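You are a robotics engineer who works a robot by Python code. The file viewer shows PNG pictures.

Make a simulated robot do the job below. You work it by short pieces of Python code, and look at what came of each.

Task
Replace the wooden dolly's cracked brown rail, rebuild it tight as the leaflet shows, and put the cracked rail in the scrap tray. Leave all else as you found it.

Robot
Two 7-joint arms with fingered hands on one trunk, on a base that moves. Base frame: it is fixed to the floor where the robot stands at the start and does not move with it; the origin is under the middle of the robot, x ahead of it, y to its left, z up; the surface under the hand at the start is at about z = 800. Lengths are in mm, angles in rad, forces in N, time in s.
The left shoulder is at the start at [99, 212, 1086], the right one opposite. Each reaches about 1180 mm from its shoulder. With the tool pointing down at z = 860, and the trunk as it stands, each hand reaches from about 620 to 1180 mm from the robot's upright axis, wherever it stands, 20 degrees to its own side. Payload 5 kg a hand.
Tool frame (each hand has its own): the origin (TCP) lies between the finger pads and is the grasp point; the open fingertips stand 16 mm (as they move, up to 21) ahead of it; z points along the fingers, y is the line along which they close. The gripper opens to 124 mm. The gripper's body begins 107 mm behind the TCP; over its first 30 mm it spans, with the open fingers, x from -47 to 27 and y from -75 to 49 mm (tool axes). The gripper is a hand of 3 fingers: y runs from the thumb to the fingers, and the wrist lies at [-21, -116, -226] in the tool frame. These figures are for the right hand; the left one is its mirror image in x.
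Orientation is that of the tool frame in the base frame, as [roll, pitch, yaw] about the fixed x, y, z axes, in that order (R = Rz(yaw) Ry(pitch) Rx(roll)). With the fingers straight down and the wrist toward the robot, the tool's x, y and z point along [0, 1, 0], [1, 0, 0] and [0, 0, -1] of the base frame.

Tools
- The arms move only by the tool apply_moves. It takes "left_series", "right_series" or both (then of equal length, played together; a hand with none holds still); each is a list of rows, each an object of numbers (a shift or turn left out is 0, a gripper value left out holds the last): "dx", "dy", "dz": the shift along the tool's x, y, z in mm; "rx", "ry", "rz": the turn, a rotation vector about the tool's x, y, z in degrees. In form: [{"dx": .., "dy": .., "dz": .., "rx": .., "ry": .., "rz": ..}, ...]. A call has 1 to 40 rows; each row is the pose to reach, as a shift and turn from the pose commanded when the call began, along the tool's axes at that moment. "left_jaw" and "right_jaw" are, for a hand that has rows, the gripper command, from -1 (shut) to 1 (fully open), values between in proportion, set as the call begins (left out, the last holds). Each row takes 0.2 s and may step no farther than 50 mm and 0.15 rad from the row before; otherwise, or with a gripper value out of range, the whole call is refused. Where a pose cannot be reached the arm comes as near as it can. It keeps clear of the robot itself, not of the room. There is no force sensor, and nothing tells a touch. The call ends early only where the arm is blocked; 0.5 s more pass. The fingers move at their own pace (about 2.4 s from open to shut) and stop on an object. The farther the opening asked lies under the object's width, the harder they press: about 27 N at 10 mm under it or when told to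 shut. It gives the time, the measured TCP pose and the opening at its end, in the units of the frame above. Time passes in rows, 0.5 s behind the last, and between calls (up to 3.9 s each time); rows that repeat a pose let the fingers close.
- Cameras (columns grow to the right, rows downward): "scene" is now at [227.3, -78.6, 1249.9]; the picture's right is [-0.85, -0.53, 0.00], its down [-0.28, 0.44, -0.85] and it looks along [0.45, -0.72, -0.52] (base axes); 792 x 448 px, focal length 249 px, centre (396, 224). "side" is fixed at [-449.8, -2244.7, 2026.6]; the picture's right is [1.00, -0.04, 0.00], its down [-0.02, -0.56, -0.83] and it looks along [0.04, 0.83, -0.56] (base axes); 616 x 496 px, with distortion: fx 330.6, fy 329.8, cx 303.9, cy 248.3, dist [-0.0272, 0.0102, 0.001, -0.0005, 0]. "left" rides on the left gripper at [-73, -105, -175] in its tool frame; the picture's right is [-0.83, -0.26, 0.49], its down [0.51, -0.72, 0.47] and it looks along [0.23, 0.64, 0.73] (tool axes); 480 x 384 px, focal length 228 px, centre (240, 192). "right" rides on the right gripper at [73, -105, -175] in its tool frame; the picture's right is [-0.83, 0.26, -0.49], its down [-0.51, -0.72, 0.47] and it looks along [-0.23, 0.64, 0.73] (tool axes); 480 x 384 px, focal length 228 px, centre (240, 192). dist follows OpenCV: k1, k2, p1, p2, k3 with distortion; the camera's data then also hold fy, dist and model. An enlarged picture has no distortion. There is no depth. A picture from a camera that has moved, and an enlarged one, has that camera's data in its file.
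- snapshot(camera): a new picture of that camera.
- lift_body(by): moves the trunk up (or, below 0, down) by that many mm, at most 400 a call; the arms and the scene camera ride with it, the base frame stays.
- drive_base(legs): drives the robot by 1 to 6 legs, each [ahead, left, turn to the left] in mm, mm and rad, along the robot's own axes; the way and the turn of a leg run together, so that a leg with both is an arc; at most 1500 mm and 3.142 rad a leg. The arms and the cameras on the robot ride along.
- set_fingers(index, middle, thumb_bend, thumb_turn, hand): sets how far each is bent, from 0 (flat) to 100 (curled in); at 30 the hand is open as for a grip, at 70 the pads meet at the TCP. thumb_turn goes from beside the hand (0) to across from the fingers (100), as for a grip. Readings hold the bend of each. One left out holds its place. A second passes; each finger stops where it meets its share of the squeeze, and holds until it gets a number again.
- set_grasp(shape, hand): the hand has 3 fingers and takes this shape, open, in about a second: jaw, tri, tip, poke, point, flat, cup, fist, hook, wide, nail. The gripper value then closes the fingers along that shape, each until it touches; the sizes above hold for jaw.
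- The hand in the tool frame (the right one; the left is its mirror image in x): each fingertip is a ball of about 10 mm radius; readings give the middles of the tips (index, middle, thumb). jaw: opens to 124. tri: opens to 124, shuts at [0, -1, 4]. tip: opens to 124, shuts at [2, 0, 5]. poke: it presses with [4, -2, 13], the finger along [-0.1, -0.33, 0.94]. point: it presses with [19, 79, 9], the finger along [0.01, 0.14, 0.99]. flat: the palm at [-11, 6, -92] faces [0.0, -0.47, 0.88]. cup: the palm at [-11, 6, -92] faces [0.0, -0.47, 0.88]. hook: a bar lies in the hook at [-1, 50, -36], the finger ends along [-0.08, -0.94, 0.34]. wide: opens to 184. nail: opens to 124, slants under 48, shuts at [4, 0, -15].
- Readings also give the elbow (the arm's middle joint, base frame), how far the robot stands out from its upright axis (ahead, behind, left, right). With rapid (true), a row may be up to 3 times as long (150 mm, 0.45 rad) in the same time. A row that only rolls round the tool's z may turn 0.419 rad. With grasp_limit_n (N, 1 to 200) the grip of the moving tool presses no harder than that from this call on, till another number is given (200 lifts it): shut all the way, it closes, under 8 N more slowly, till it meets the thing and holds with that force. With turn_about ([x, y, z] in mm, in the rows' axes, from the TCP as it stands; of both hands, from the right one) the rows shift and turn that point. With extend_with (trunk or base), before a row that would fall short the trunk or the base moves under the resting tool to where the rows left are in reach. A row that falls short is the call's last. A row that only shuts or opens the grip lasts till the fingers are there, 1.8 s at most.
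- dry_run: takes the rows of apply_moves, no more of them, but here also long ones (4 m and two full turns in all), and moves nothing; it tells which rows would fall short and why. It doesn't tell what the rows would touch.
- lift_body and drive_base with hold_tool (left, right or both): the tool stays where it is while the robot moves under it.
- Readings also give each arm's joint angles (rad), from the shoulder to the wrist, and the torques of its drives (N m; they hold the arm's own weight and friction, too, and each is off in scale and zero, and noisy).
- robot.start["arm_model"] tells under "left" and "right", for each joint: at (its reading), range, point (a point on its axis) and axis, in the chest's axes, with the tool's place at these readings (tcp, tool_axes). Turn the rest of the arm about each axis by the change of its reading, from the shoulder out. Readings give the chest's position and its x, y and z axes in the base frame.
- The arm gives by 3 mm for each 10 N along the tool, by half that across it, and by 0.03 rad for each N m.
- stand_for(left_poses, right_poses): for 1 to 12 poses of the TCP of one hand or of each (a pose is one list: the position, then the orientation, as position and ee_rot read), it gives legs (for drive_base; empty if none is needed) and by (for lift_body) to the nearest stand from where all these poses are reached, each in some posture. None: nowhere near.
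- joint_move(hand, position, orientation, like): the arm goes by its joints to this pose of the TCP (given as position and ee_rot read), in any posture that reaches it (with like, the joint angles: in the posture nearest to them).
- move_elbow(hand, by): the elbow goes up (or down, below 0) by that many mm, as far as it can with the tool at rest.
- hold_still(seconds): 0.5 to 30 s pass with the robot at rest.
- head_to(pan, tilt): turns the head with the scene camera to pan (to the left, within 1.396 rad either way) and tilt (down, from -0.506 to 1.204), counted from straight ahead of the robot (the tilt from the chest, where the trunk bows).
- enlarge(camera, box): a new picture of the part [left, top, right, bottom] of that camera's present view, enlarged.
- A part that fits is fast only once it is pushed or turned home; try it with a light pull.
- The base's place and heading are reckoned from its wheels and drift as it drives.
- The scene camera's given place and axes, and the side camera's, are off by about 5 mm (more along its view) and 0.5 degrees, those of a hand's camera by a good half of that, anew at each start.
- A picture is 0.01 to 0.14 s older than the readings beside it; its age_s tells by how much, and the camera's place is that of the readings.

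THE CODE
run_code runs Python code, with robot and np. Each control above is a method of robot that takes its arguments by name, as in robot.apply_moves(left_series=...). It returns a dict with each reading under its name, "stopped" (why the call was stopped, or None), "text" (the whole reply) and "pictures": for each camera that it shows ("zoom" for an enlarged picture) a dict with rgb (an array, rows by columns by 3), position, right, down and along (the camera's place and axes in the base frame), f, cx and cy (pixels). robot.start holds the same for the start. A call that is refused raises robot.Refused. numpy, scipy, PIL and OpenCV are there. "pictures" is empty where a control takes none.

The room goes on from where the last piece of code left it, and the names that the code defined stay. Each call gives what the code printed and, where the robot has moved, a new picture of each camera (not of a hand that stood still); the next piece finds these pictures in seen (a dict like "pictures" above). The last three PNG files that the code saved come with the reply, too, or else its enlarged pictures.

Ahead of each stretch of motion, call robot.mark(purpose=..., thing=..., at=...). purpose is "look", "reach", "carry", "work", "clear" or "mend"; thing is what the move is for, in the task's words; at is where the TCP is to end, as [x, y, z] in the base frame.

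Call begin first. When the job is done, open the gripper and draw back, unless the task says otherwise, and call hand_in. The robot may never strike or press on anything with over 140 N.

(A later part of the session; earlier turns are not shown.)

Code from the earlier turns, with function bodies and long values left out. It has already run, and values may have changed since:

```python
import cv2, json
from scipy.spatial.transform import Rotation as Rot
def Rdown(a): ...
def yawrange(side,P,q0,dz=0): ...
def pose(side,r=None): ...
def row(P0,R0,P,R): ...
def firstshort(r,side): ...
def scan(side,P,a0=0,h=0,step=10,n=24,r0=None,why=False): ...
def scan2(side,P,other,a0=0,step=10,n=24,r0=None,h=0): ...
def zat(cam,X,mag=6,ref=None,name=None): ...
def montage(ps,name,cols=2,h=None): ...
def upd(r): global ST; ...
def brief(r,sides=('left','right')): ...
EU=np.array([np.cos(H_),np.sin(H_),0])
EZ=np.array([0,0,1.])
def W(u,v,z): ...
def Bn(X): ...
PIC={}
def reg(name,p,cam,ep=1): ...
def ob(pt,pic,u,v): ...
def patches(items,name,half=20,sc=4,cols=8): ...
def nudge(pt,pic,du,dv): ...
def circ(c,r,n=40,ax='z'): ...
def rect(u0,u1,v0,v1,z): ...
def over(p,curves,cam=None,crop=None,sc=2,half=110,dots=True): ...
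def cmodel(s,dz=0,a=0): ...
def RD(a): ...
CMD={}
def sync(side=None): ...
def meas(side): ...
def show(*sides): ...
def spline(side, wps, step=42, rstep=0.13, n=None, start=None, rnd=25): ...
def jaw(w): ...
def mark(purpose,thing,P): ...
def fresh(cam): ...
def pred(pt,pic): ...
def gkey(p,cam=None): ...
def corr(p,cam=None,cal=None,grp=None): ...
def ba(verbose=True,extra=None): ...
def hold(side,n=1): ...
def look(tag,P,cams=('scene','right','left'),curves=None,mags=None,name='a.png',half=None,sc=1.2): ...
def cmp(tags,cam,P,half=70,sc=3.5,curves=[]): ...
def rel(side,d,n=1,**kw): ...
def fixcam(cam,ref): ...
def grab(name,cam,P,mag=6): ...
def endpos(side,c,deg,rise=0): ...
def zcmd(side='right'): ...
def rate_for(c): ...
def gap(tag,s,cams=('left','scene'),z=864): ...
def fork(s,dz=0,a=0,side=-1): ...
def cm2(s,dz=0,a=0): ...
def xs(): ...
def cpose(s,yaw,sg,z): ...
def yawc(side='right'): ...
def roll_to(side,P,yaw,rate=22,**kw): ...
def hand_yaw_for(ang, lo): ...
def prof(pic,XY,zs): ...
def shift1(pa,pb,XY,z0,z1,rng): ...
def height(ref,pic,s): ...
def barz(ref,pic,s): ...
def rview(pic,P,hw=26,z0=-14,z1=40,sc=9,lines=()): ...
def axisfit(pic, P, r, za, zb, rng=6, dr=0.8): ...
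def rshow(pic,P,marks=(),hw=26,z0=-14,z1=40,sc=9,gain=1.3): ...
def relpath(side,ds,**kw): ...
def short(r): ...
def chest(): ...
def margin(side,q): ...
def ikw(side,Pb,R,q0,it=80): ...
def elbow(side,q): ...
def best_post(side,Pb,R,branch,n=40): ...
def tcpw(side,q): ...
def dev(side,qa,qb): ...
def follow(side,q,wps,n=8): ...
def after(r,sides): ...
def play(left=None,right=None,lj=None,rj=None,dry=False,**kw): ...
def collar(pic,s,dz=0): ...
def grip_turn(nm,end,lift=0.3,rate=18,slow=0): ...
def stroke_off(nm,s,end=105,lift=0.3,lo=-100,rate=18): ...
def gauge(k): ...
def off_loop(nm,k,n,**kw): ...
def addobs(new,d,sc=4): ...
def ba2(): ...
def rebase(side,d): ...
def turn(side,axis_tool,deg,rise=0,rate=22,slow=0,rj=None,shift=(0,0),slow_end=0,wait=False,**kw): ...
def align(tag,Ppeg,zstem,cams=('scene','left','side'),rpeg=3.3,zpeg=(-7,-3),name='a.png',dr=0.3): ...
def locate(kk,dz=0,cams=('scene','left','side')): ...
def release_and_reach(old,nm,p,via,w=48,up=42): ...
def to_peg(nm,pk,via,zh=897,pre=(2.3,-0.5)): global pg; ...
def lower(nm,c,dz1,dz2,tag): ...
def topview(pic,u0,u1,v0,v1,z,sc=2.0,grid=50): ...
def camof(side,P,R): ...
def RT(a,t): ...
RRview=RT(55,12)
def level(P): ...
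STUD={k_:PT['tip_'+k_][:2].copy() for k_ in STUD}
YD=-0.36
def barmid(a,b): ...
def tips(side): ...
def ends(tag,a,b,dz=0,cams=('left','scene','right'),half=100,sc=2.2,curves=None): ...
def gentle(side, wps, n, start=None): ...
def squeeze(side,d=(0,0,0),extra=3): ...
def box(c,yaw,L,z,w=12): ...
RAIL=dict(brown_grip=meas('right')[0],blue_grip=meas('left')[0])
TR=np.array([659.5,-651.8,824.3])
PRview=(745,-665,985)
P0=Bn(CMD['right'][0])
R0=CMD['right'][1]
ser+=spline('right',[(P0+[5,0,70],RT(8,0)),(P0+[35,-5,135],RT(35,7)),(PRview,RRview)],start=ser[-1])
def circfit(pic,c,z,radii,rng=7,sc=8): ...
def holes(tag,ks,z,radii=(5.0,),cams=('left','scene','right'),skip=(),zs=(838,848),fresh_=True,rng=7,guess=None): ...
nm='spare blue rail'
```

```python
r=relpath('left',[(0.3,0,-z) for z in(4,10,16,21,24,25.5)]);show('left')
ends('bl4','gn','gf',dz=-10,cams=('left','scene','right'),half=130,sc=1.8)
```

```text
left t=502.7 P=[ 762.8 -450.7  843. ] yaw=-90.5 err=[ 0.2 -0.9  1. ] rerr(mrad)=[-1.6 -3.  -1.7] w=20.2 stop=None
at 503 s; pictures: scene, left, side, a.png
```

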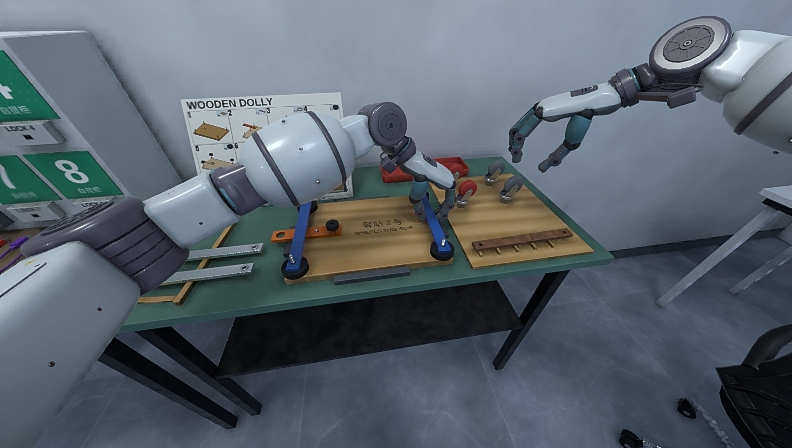

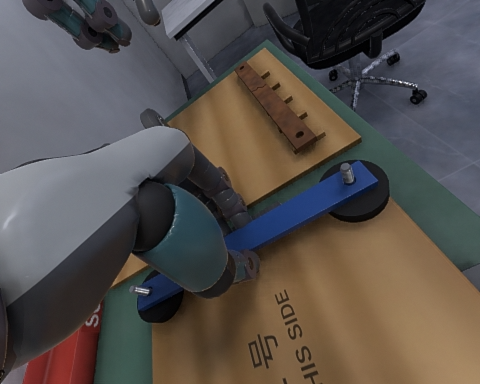

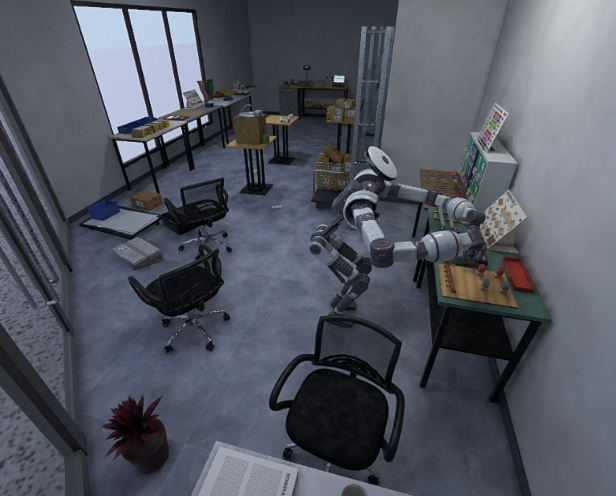

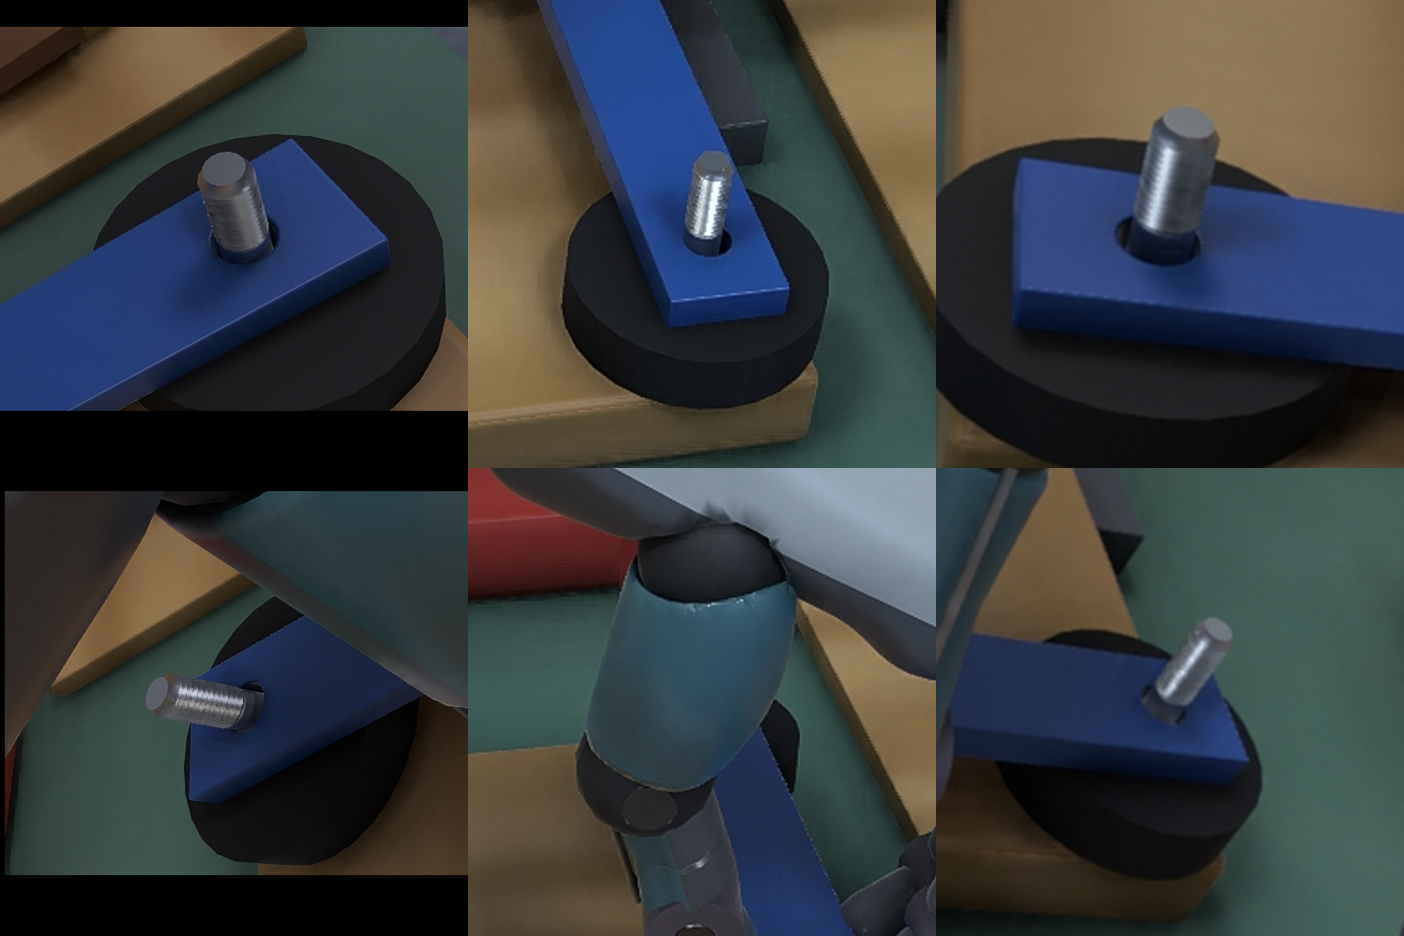

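```python
P0=Bn(CMD['left'][0]);R0=CMD['left'][1]
mark('clear',nm,P0+[0,0,40])
r=play(left=hold('left')+[(W(*(P0+[0,0,z])),R0) for z in(14,40)],lj=jaw(38))
nm='far metal bar';p=np.array([741.4,134.8,817.2])
mark('reach',nm,p)
r=play(left=spline('left',[((760,-370,905),RD(-76)),((745,60,890),RD(-8)),(p+[0,-4,30],RD(-0.2)),(p+[0,0,8],RD(-0.2)),(p,RD(-0.2))],step=40));show('left');print(tips('left'))
grab('bh_L','left',[741,298,820],5);grab('bh_R','left',[741,-22,820],5)
montage([topview('bh_L',716,766,273,323,820.3,sc=9,grid=10),topview('bh_R',716,766,-47,3,820.3,sc=9,grid=10)],'a.png',2)
for n,c in(('bh_L',(741,297.5)),('bh_R',(741,-22.5))): print(circfit(n,np.array(c),820.3,(4.3,8.0)))
```

```text
left t=508.9 P=[741.8 136.4 819.4] yaw=-0.5 err=[0.4 1.6 2.2] rerr(mrad)=[-2.  -2.6 -5.3] w=39.9 stop=None
[[770.7 128.2 814.5]
 [771.5 151.9 814.7]
 [711.6 135.9 816.3]]
[741.  295.1 820.3]
[742.6 -22.1 820.3]
at 509 s; pictures: scene, left, side, a.png
```

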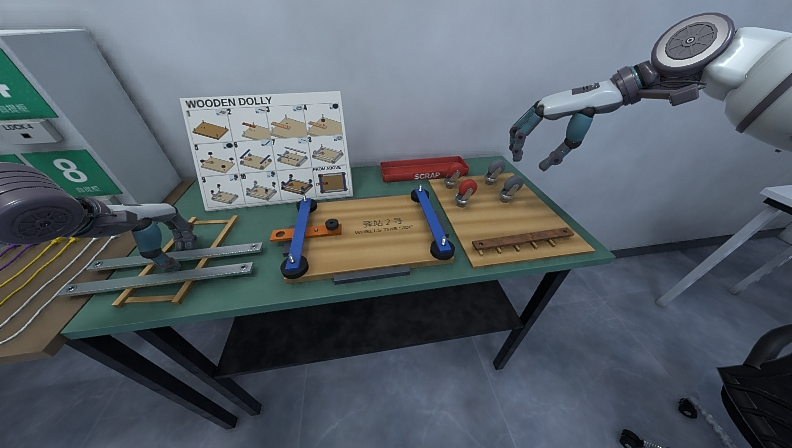

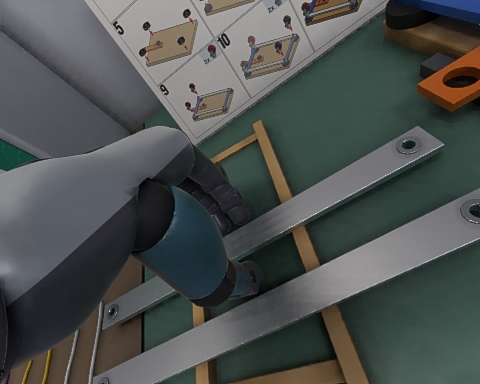

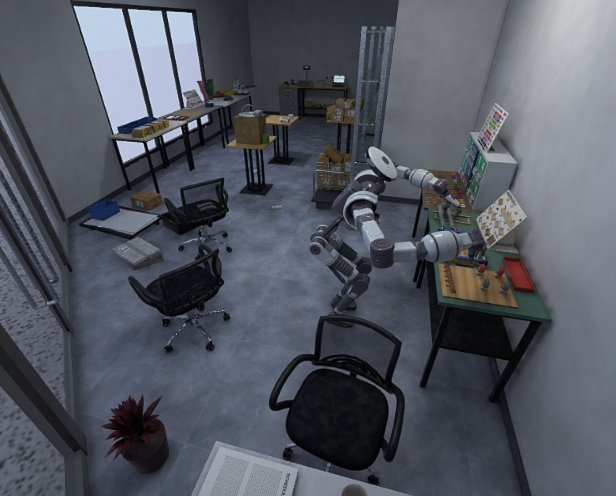

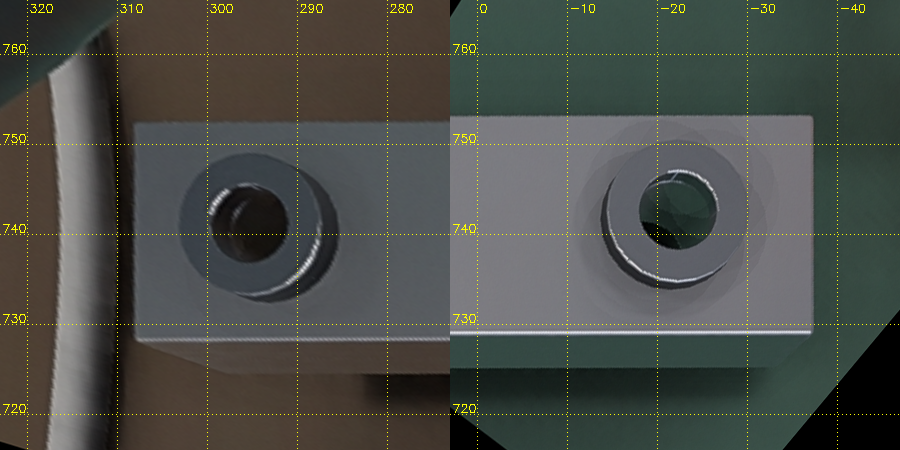

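```python
r=squeeze('left',(-0.2,0,-1.3),2);print(tips('left'))
def carry_bar(nm,T_):
    P0=Bn(CMD['left'][0]);R0=CMD['left'][1]
    ser=gentle('left',[(P0+[0,0,30],R0),(P0+[(T_[0]-P0[0])*0.12,-55,68],R0),(T_+[(P0[0]-T_[0])*0.1,50,14],RD(YD)),(T_,RD(YD))],24)
    mark('carry',nm,T_);r=play(left=ser);show('left');return r
if 17<r['left_gripper_width']<24:
    m=barmid('gf','rf');r=carry_bar(nm,np.array([m[0]-0.3,m[1]-0.5,878.5]))
    o=holes('fb2',('rf','gf'),879.5,radii=(4.3,8.0),zs=(845,851))
```

```text
left t=510.9 P=[742.1 136.  816.7] yaw=-0.5 err=[0.9 1.2 0.8] rerr(mrad)=[-2.  -2.6 -5.3] w=21.7 stop=None
[[-7.9, 18.6, 3.9], [14.8, 20.0, 5.1], [-0.1, -19.7, 2.7]]
[[760.6 127.9 812.9]
 [762.2 150.6 811.6]
 [722.4 136.1 813.9]]
left t=516.2 P=[ 872.9 -292.7  879.9] yaw=-0.5 err=[-1.  -0.7  1.4] rerr(mrad)=[-2.  -0.6 -2.5] w=21.3 stop=None
  rf left: stud 2.40 hole -1.79 diff -4.19 e=[0.91, -0.41] zapp 883.2
  rf scene: stud -0.70 hole -1.32 diff -0.62 e=[0.25, -0.97] zapp 882.8
  rf right: stud -1.00 hole -3.27 diff -2.27 e=[0.91, -0.41] zapp 881.8
rf hole minus stud [-3.68, -0.32] res [0.97, -0.0, -0.96] z [884.4, 884.9, 882.5] sv 0.70
  gf left: stud -2.60 hole -2.37 diff 0.23 e=[-0.65, -0.76] zapp 879.9
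  gf scene: stud -0.40 hole -0.55 diff -0.15 e=[-0.27, -0.96] zapp 880.4
  gf right: stud -0.90 hole -1.17 diff -0.27 e=[0.73, -0.68] zapp 880.7
gf hole minus stud [-0.33, 0.12] res [-0.11, 0.13, -0.05] z [880.3, 880.6, 880.7] sv 0.98
at 516 s; pictures: scene, left, side, a.png
```

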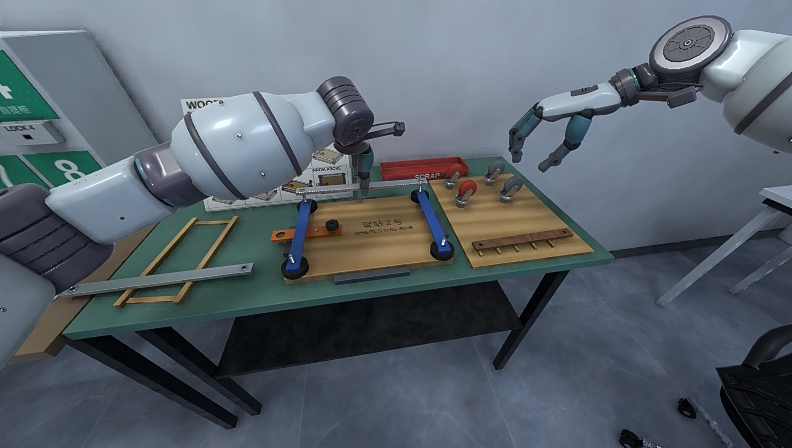

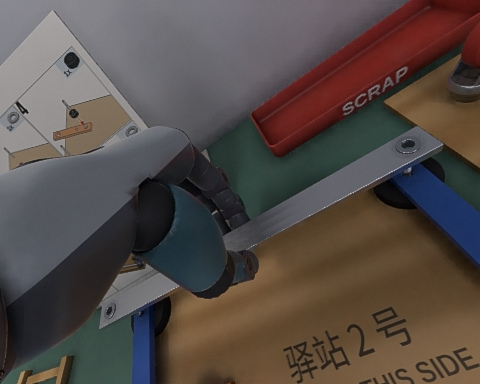

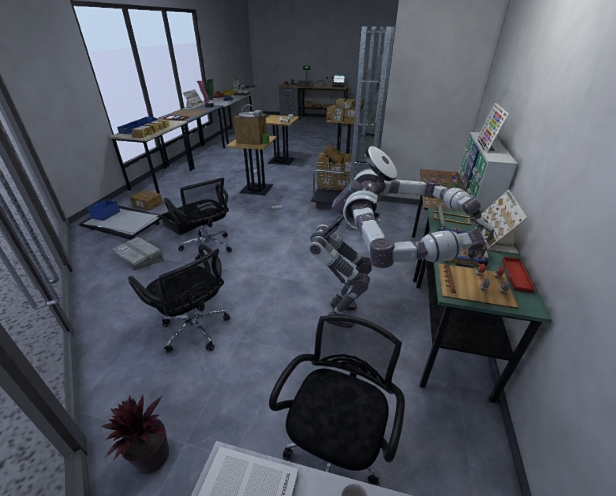

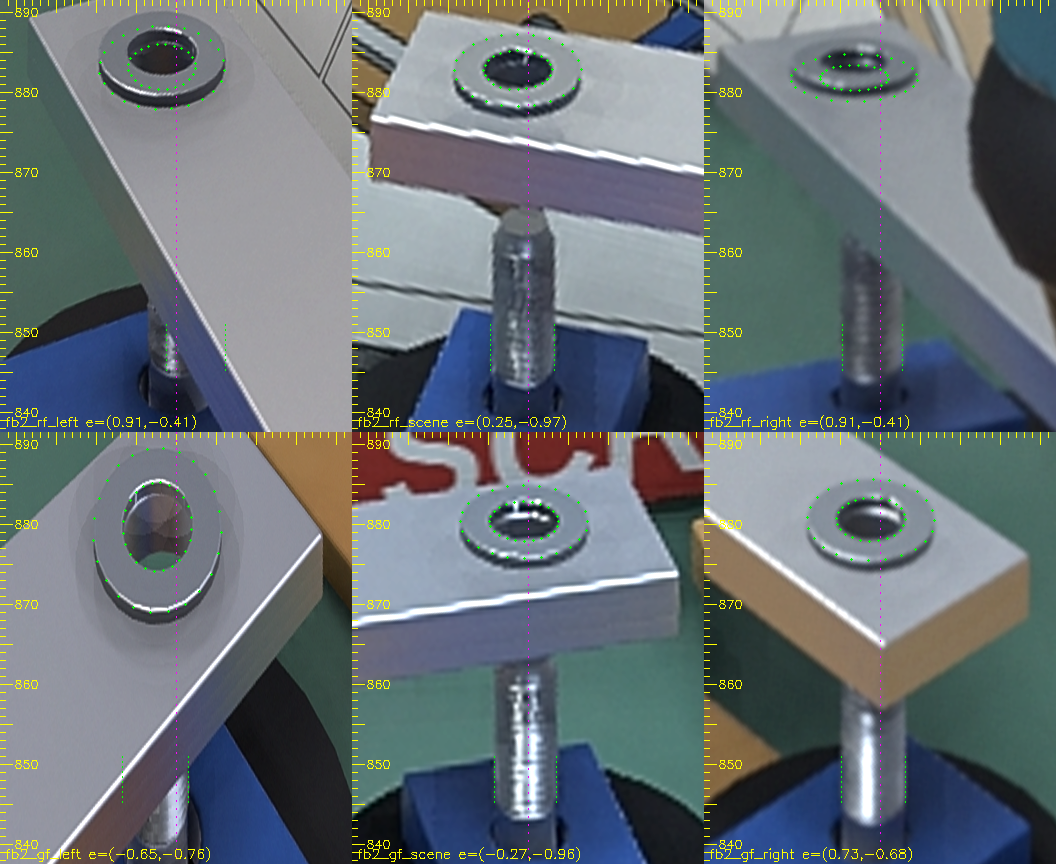

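```python
def adjust(side,d,yaw=0,pitch=0,n=2,zs=None):
    P0,R0=CMD[side];R1=Rot.from_rotvec(EZ*np.radians(yaw)+EU*np.radians(pitch)).as_matrix()@R0
    zs=zs or [d[2]*(i+1)/n for i in range(n)]
    return play(**{side:[(P0+W(d[0],d[1],z),R1) for z in zs]})
r=adjust('left',(1.2,0,-5),yaw=-0.42,pitch=-0.35);show('left')
o=holes('fb3',('rf','gf'),876.5,radii=(4.3,8.0),zs=(844,850),skip=[('rf','left'),('gf','left')])
```

```text
left t=516.9 P=[ 875.8 -291.3  873.7] yaw=-0.5 err=[0.6 0.6 0.2] rerr(mrad)=[ 4.1 -0.6  4.8] w=21.3 stop=None
  rf scene: stud -0.60 hole -1.64 diff -1.04 e=[0.25, -0.97] zapp 878.8
  rf right: stud -0.70 hole -1.75 diff -1.05 e=[0.91, -0.41] zapp 879.1
rf hole minus stud [-0.75, 0.88] res [0.0, 0.0] z [879.1, 878.9] sv 0.61
  gf scene: stud -0.40 hole -1.75 diff -1.35 e=[-0.27, -0.96] zapp 876.4
  gf right: stud -0.80 hole -0.08 diff 0.72 e=[0.73, -0.68] zapp 876.7
gf hole minus stud [1.82, 0.9] res [-0.0, 0.0] z [875.5, 875.4] sv 0.73
at 517 s; pictures: scene, left, side, a.png
```

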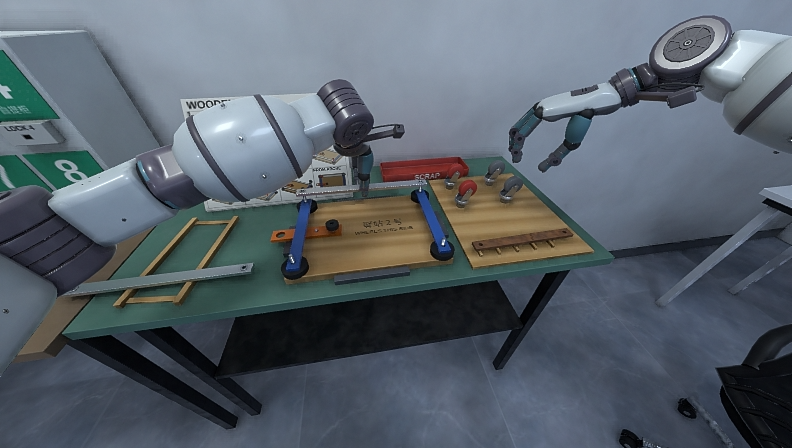

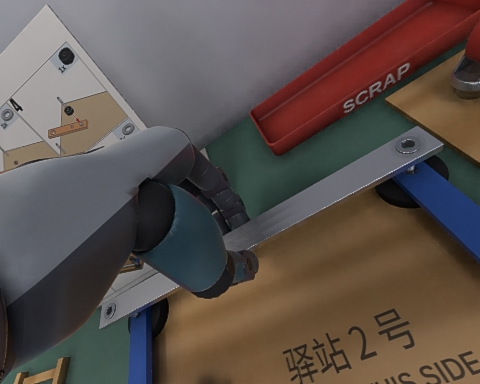

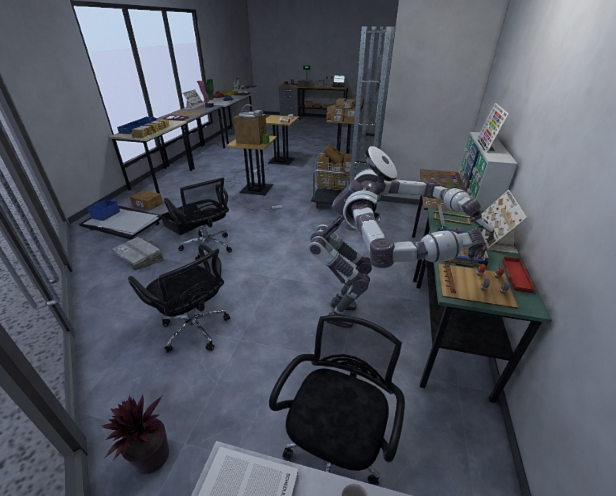

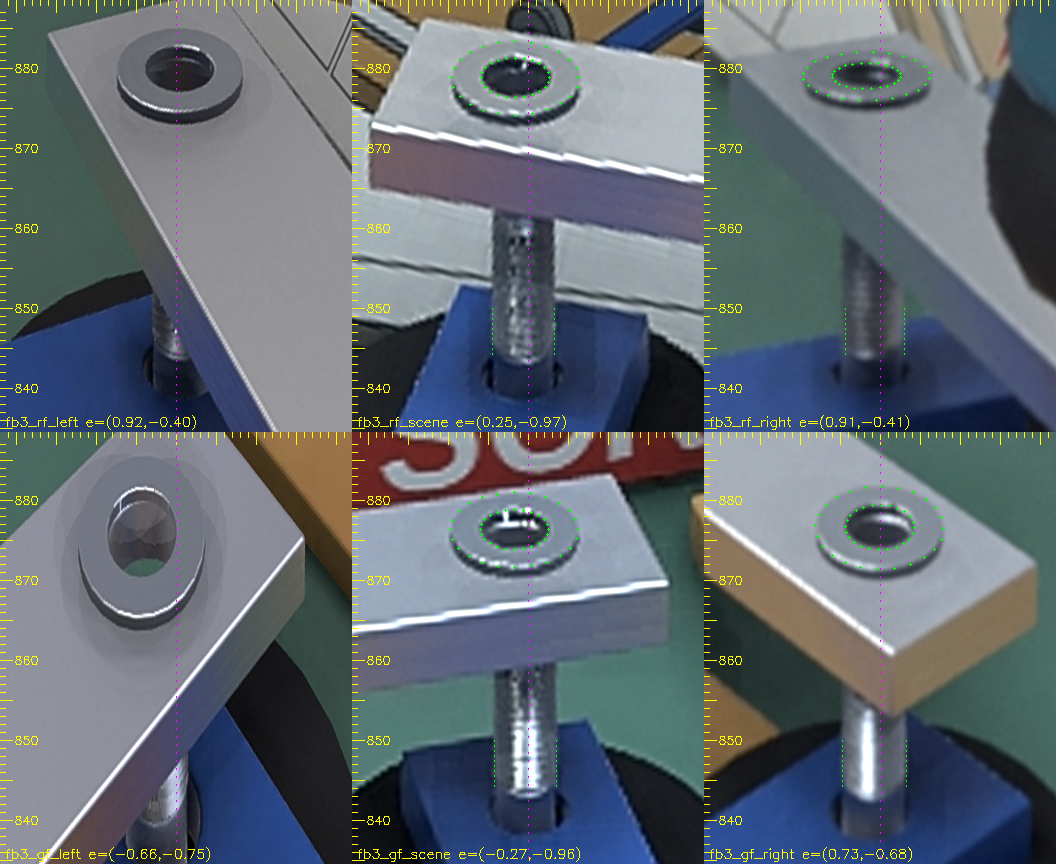

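```python
r=adjust('left',(-0.5,-0.6,-8.5),zs=[-1,-3,-5,-7,-8.5]);show('left')
o=holes('fb4',('rf','gf'),868.5,radii=(4.3,8.0),zs=(844,848),skip=[('rf','left'),('gf','left')])
```

```text
left t=518.4 P=[ 873.  -291.8  865.9] yaw=-0.5 err=[-1.6  0.7  0.9] rerr(mrad)=[ 4.1 -2.6  4.8] w=21.3 stop=None
  rf scene: stud -0.60 hole -0.60 diff -0.00 e=[0.25, -0.97] zapp 868.6
  rf right: stud 1.40 hole -1.75 diff -3.15 e=[0.91, -0.41] zapp 868.8
rf hole minus stud [-3.9, -1.02] res [-0.0, 0.0] z [871.0, 869.8] sv 0.61
  gf scene: stud -0.40 hole -0.25 diff 0.15 e=[-0.27, -0.96] zapp 866.5
  gf right: stud -1.60 hole -0.12 diff 1.48 e=[0.73, -0.68] zapp 866.2
gf hole minus stud [1.49, -0.57] res [0.0, -0.0] z [865.6, 865.8] sv 0.73
at 518 s; pictures: scene, left, side, a.png
```

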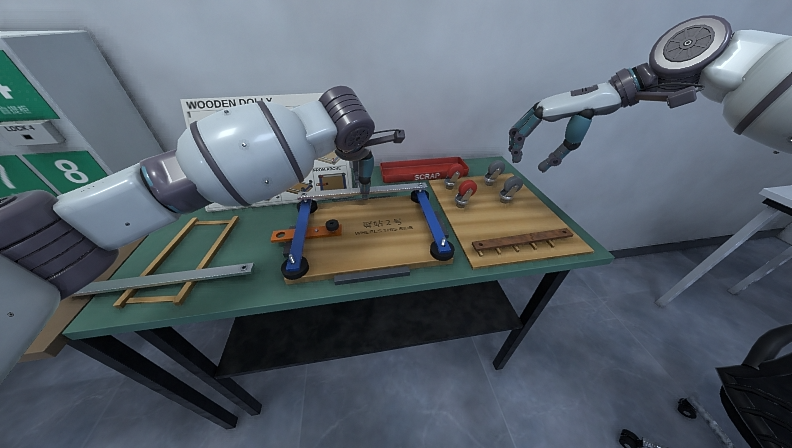

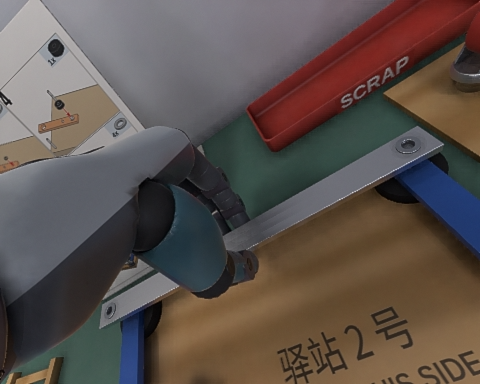

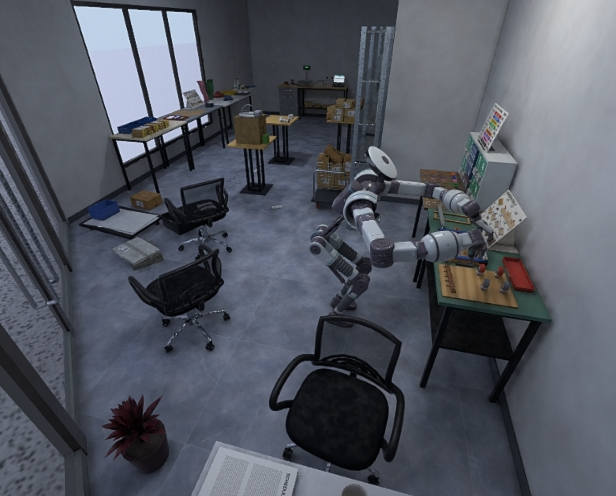

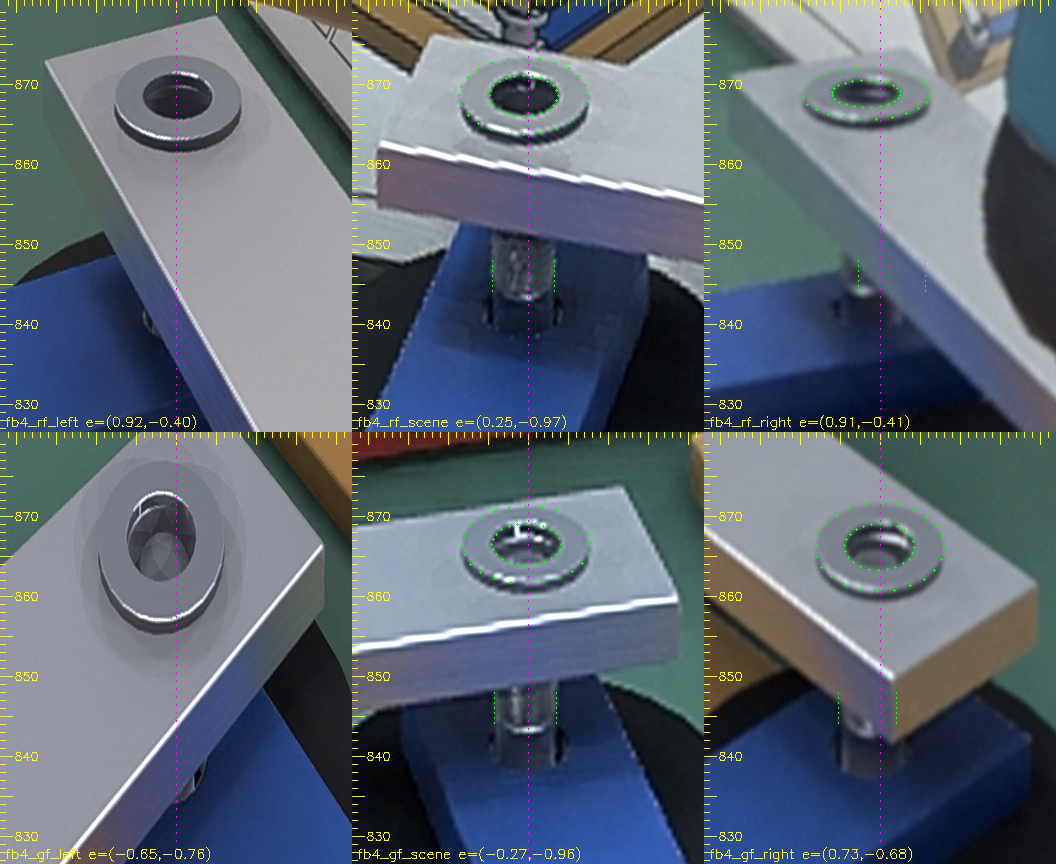

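```python
r=adjust('left',(0,0,-16.2),zs=[-1.2,-2.8,-4.6,-6.5,-8.5,-11,-13.5,-15.2,-16.2]);show('left')
ends('fb5','rf','gf',dz=0)
```

```text
left t=520.5 P=[ 875.8 -292.8  848.8] yaw=-0.5 err=[ 1.2 -0.2  0. ] rerr(mrad)=[ 4.1 -2.6  4.8] w=20.2 stop=None
at 521 s; pictures: scene, left, side, a.png
```

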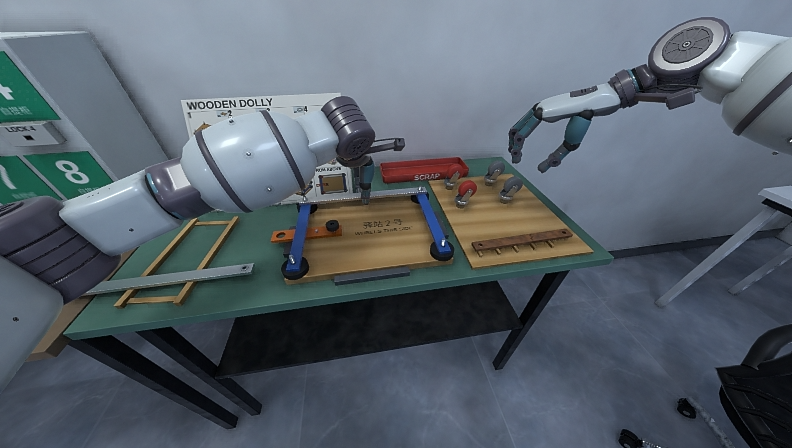

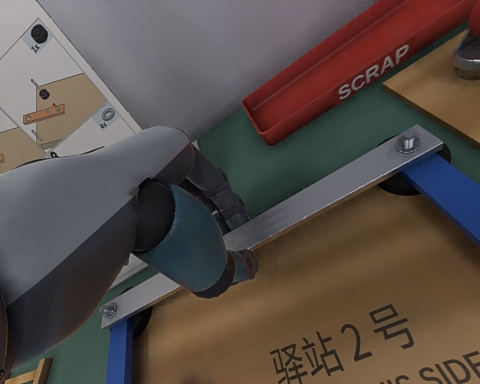

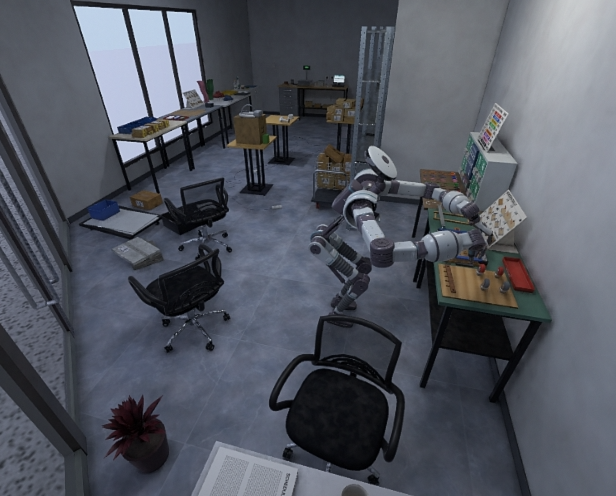

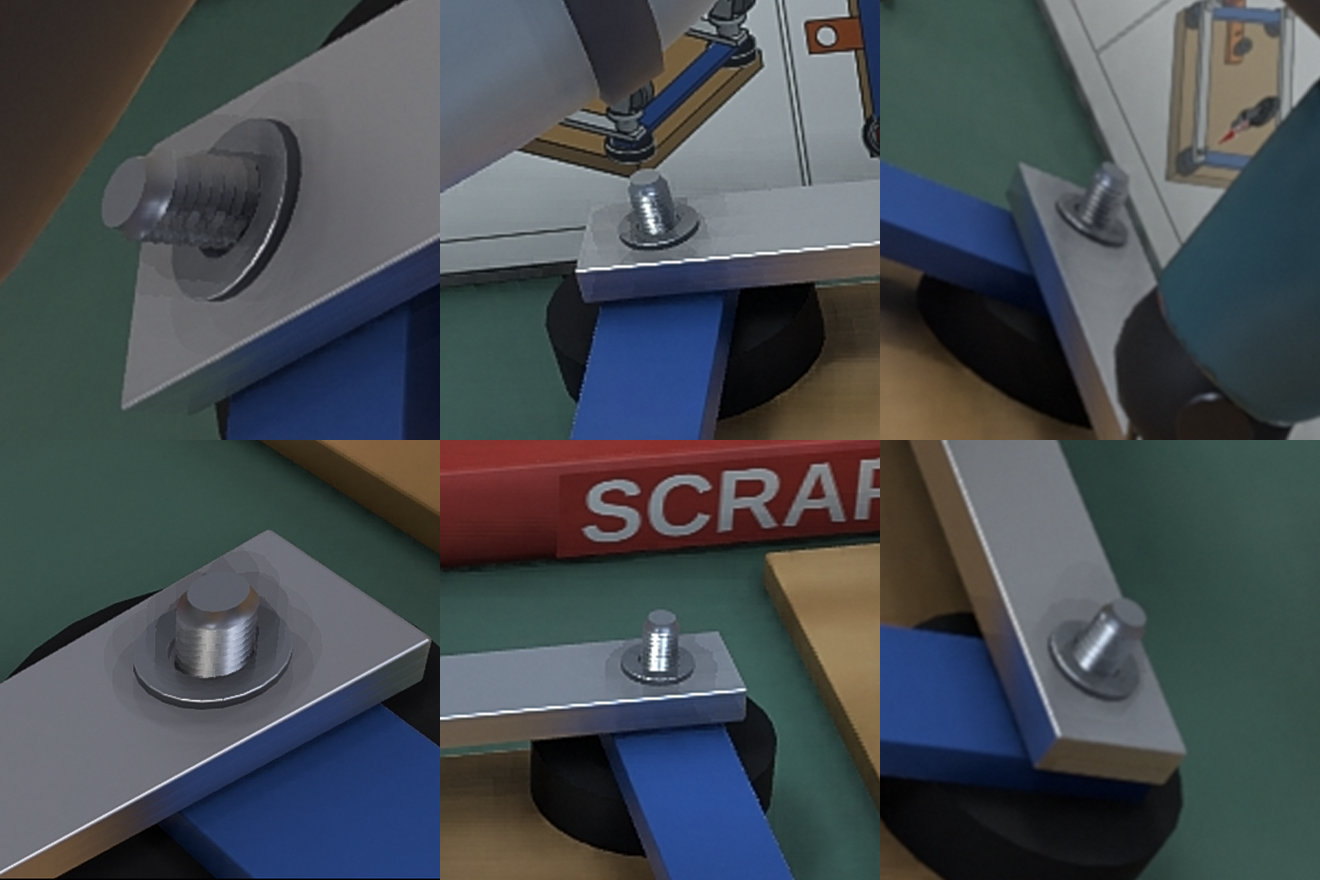

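```python
P0=Bn(CMD['left'][0]);R0=CMD['left'][1]
mark('clear',nm,P0+[0,0,38])
r=play(left=[(W(*(P0+[0,0,-1.2])),R0)])
r=play(left=hold('left')+[(W(*(P0+[0,0,z])),R0) for z in(14,38)],lj=jaw(35))
nm='near metal bar';p=np.array([678.3,140.0,816.6])
mark('reach',nm,p)
r=play(left=spline('left',[((835,-210,905),RD(0)),((695,80,885),RD(0.2)),(p+[0,-4,30],RD(0.2)),(p+[0,0,8],RD(0.2)),(p,RD(0.2))],step=40));show('left');print(tips('left'))
grab('bh_L','left',[678,302,820],5);grab('bh_R','left',[679,-17,820],5)
montage([topview('bh_L',653,703,277,327,820.3,sc=9,grid=10),topview('bh_R',654,704,-42,8,820.3,sc=9,grid=10)],'b.png',2)
for n,c in(('bh_L',(678,302.)),('bh_R',(679,-17.))): print(circfit(n,np.array(c),820.3,(4.3,8.0)))
ends('fb6','rf','gf',cams=('scene','right'))
```

```text
left t=526.5 P=[676.8 142.9 817.9] yaw=0.1 err=[-1.5  2.9  1.3] rerr(mrad)=[-0.   1.6 -2.3] w=36.3 stop=None
[[702.8 135.7 813.4]
 [703.6 158.9 812.4]
 [649.8 143.  814.7]]
[677.8 301.  820.3]
[679.9 -17.5 820.3]
at 526 s; pictures: scene, left, side, b.png, a.png
```

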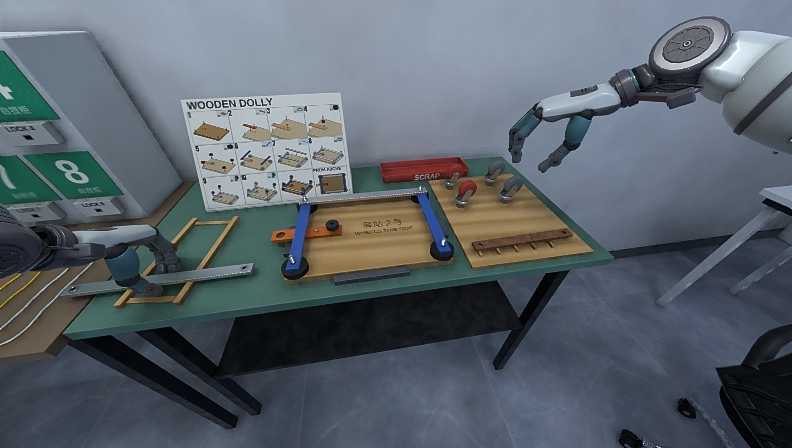

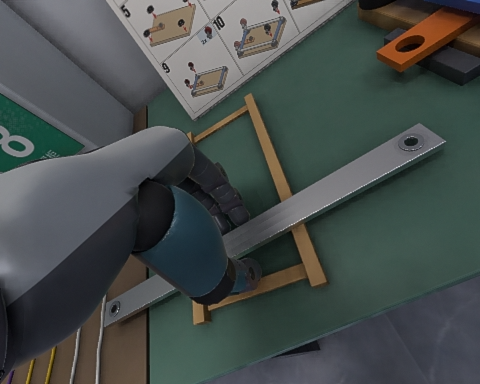

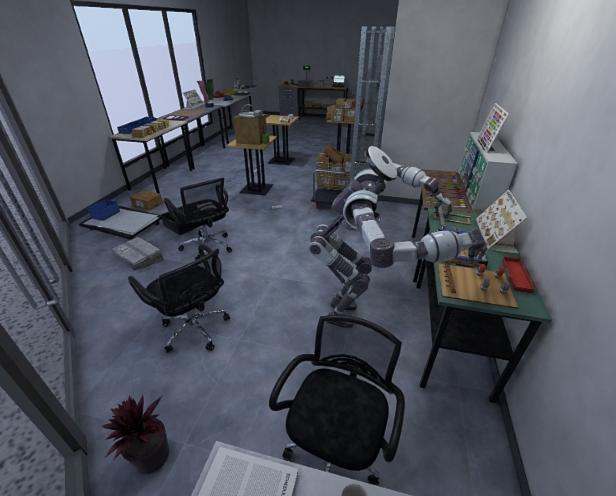

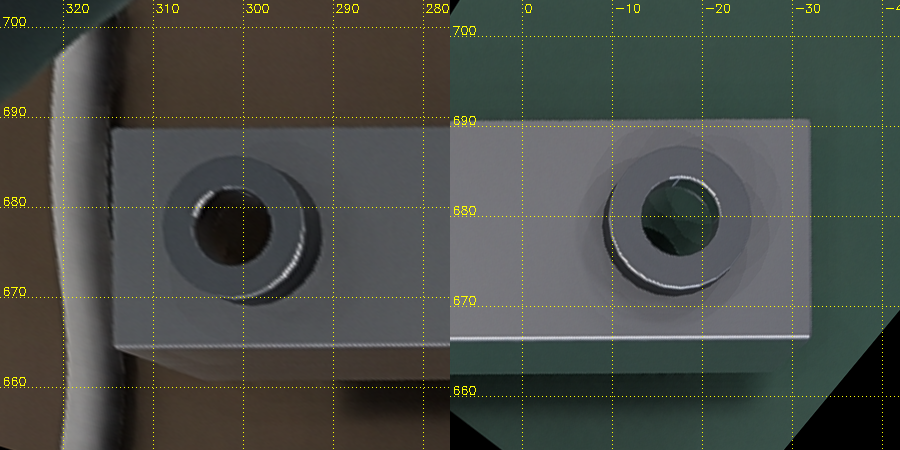

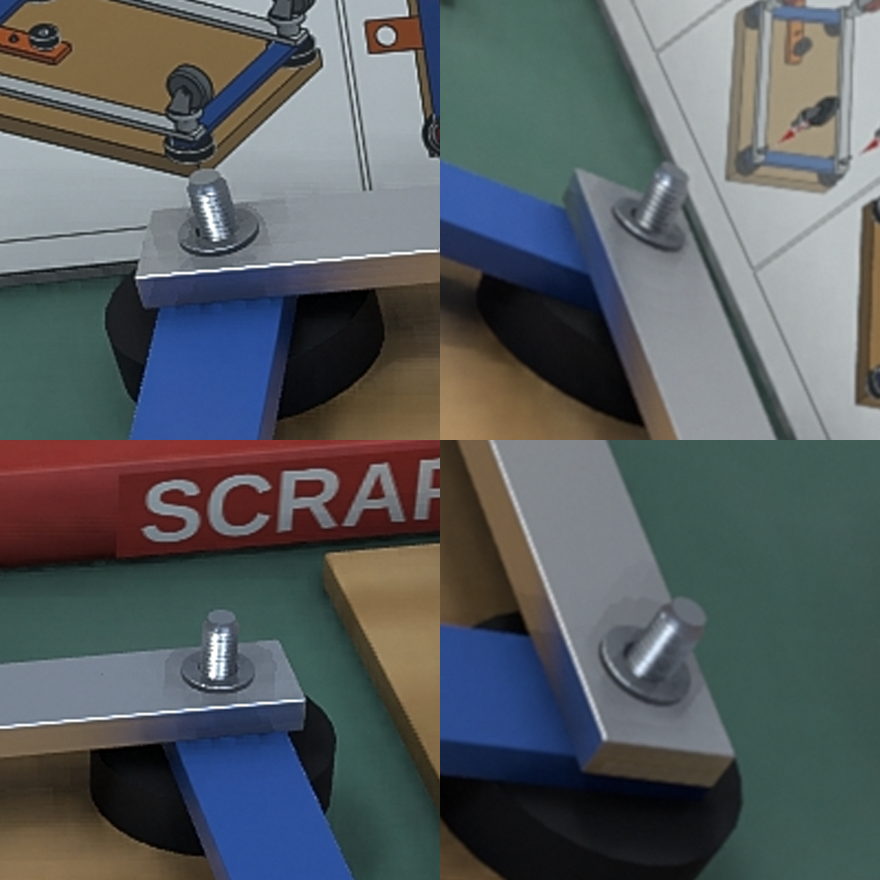

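```python
r=squeeze('left',(1.2,-0.5,0),2);print(tips('left'))
def carry_bar(nm,T_,yaw):
    P0=Bn(CMD['left'][0]);R0=CMD['left'][1]
    ser=gentle('left',[(P0+[0,0,30],R0),(P0+[(T_[0]-P0[0])*0.12,-55,68],R0),(T_+[(P0[0]-T_[0])*0.1,50,14],RD(yaw)),(T_,RD(yaw))],24)
    mark('carry',nm,T_);r=play(left=ser);show('left');return r
if 17<r['left_gripper_width']<24:
    m=barmid('gn','rn');r=carry_bar(nm,np.array([m[0],m[1]+0.3,877.0]),-0.65)
    o=holes('nb2',('rn','gn'),878.5,radii=(4.3,8.0),zs=(844,850),skip=[('rn','left'),('gn','left')])
```

```text
left t=528.7 P=[679.4 142.3 817.4] yaw=0.1 err=[-0.1  2.8  0.8] rerr(mrad)=[-0.   1.6 -2.3] w=20.2 stop=None
[[-8.7, 18.6, 4.1], [15.5, 18.3, 5.1], [0.3, -19.8, 3.6]]
[[698.  133.6 813.3]
 [697.6 157.8 812.3]
 [659.6 142.6 813.8]]
left t=533.8 P=[ 654.5 -289.8  876.7] yaw=-0.7 err=[ 0.3 -0.  -0.3] rerr(mrad)=[ 1.   2.6 -0.5] w=19.4 stop=None
  rn scene: stud -0.40 hole -0.80 diff -0.40 e=[0.39, -0.92] zapp 874.8
  rn right: stud -2.30 hole -5.53 diff -3.23 e=[1.0, -0.08] zapp 879.3
rn hole minus stud [-3.32, -0.96] res [0.0, 0.0] z [877.8, 879.8] sv 0.73
  gn scene: stud -0.00 hole 0.06 diff 0.06 e=[-0.4, -0.92] zapp 883.5
  gn right: stud -0.90 hole 2.75 diff 3.65 e=[0.99, -0.16] zapp 880.5
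gn hole minus stud [3.44, -1.58] res [-0.0, 0.0] z [880.2, 881.4] sv 0.87
at 534 s; pictures: scene, left, side, a.png
```

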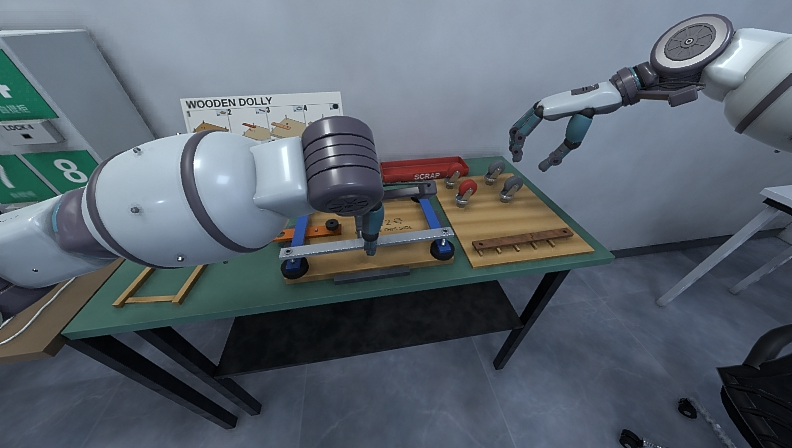

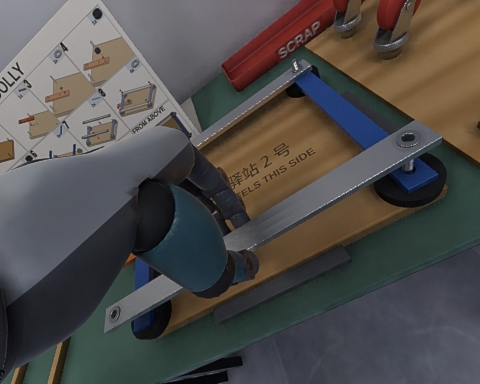

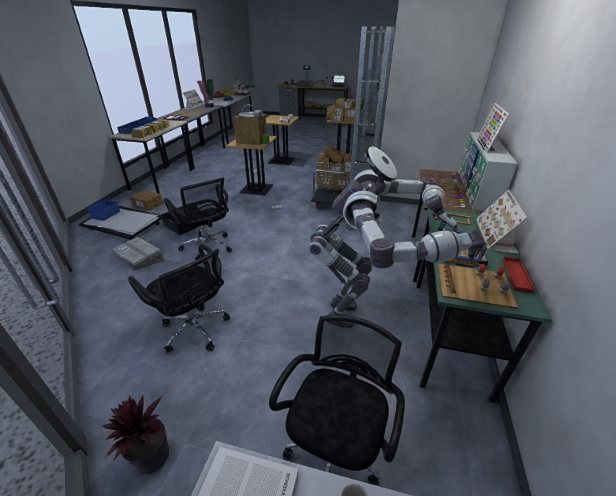

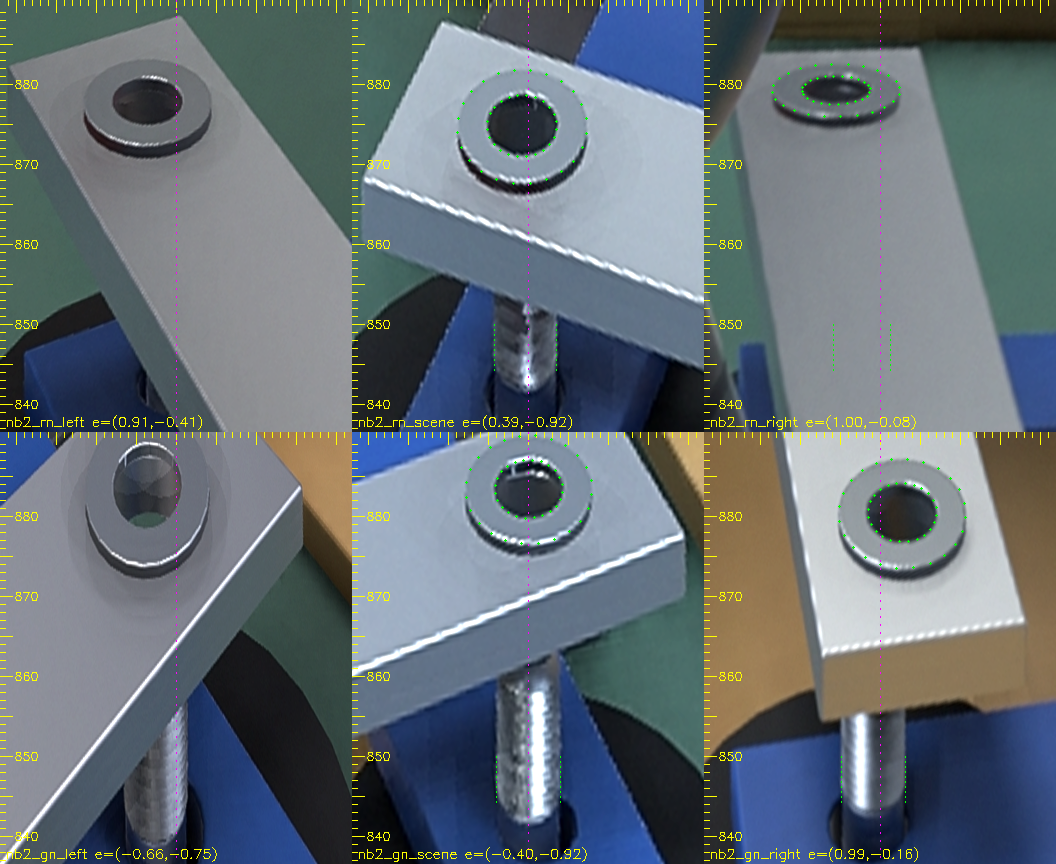

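```python
r=adjust('left',(0.6,1.5,-2.5),yaw=-1.5,n=3);show('left')
o=holes('nb3',('rn','gn'),877,radii=(4.3,8.0),zs=(844,850),skip=[('rn','left'),('gn','left')])
```

```text
left t=534.7 P=[ 654.3 -289.7  875.1] yaw=-2.2 err=[-0.6 -1.4  0.6] rerr(mrad)=[ 2.1  2.5 -0.3] w=19.4 stop=None
  rn scene: stud -0.40 hole -0.05 diff 0.35 e=[0.39, -0.92] zapp 875.5
  rn right: stud -1.70 hole -1.75 diff -0.05 e=[1.0, -0.08] zapp 877.0
rn hole minus stud [-0.09, -0.41] res [0.0, 0.0] z [875.7, 877.2] sv 0.73
  gn scene: stud -0.00 hole 0.65 diff 0.65 e=[-0.4, -0.92] zapp 877.6
  gn right: stud -0.90 hole -0.64 diff 0.26 e=[0.99, -0.16] zapp 877.7
gn hole minus stud [0.14, -0.77] res [0.0, -0.0] z [877.2, 878.3] sv 0.87
at 535 s; pictures: scene, side, a.png
```

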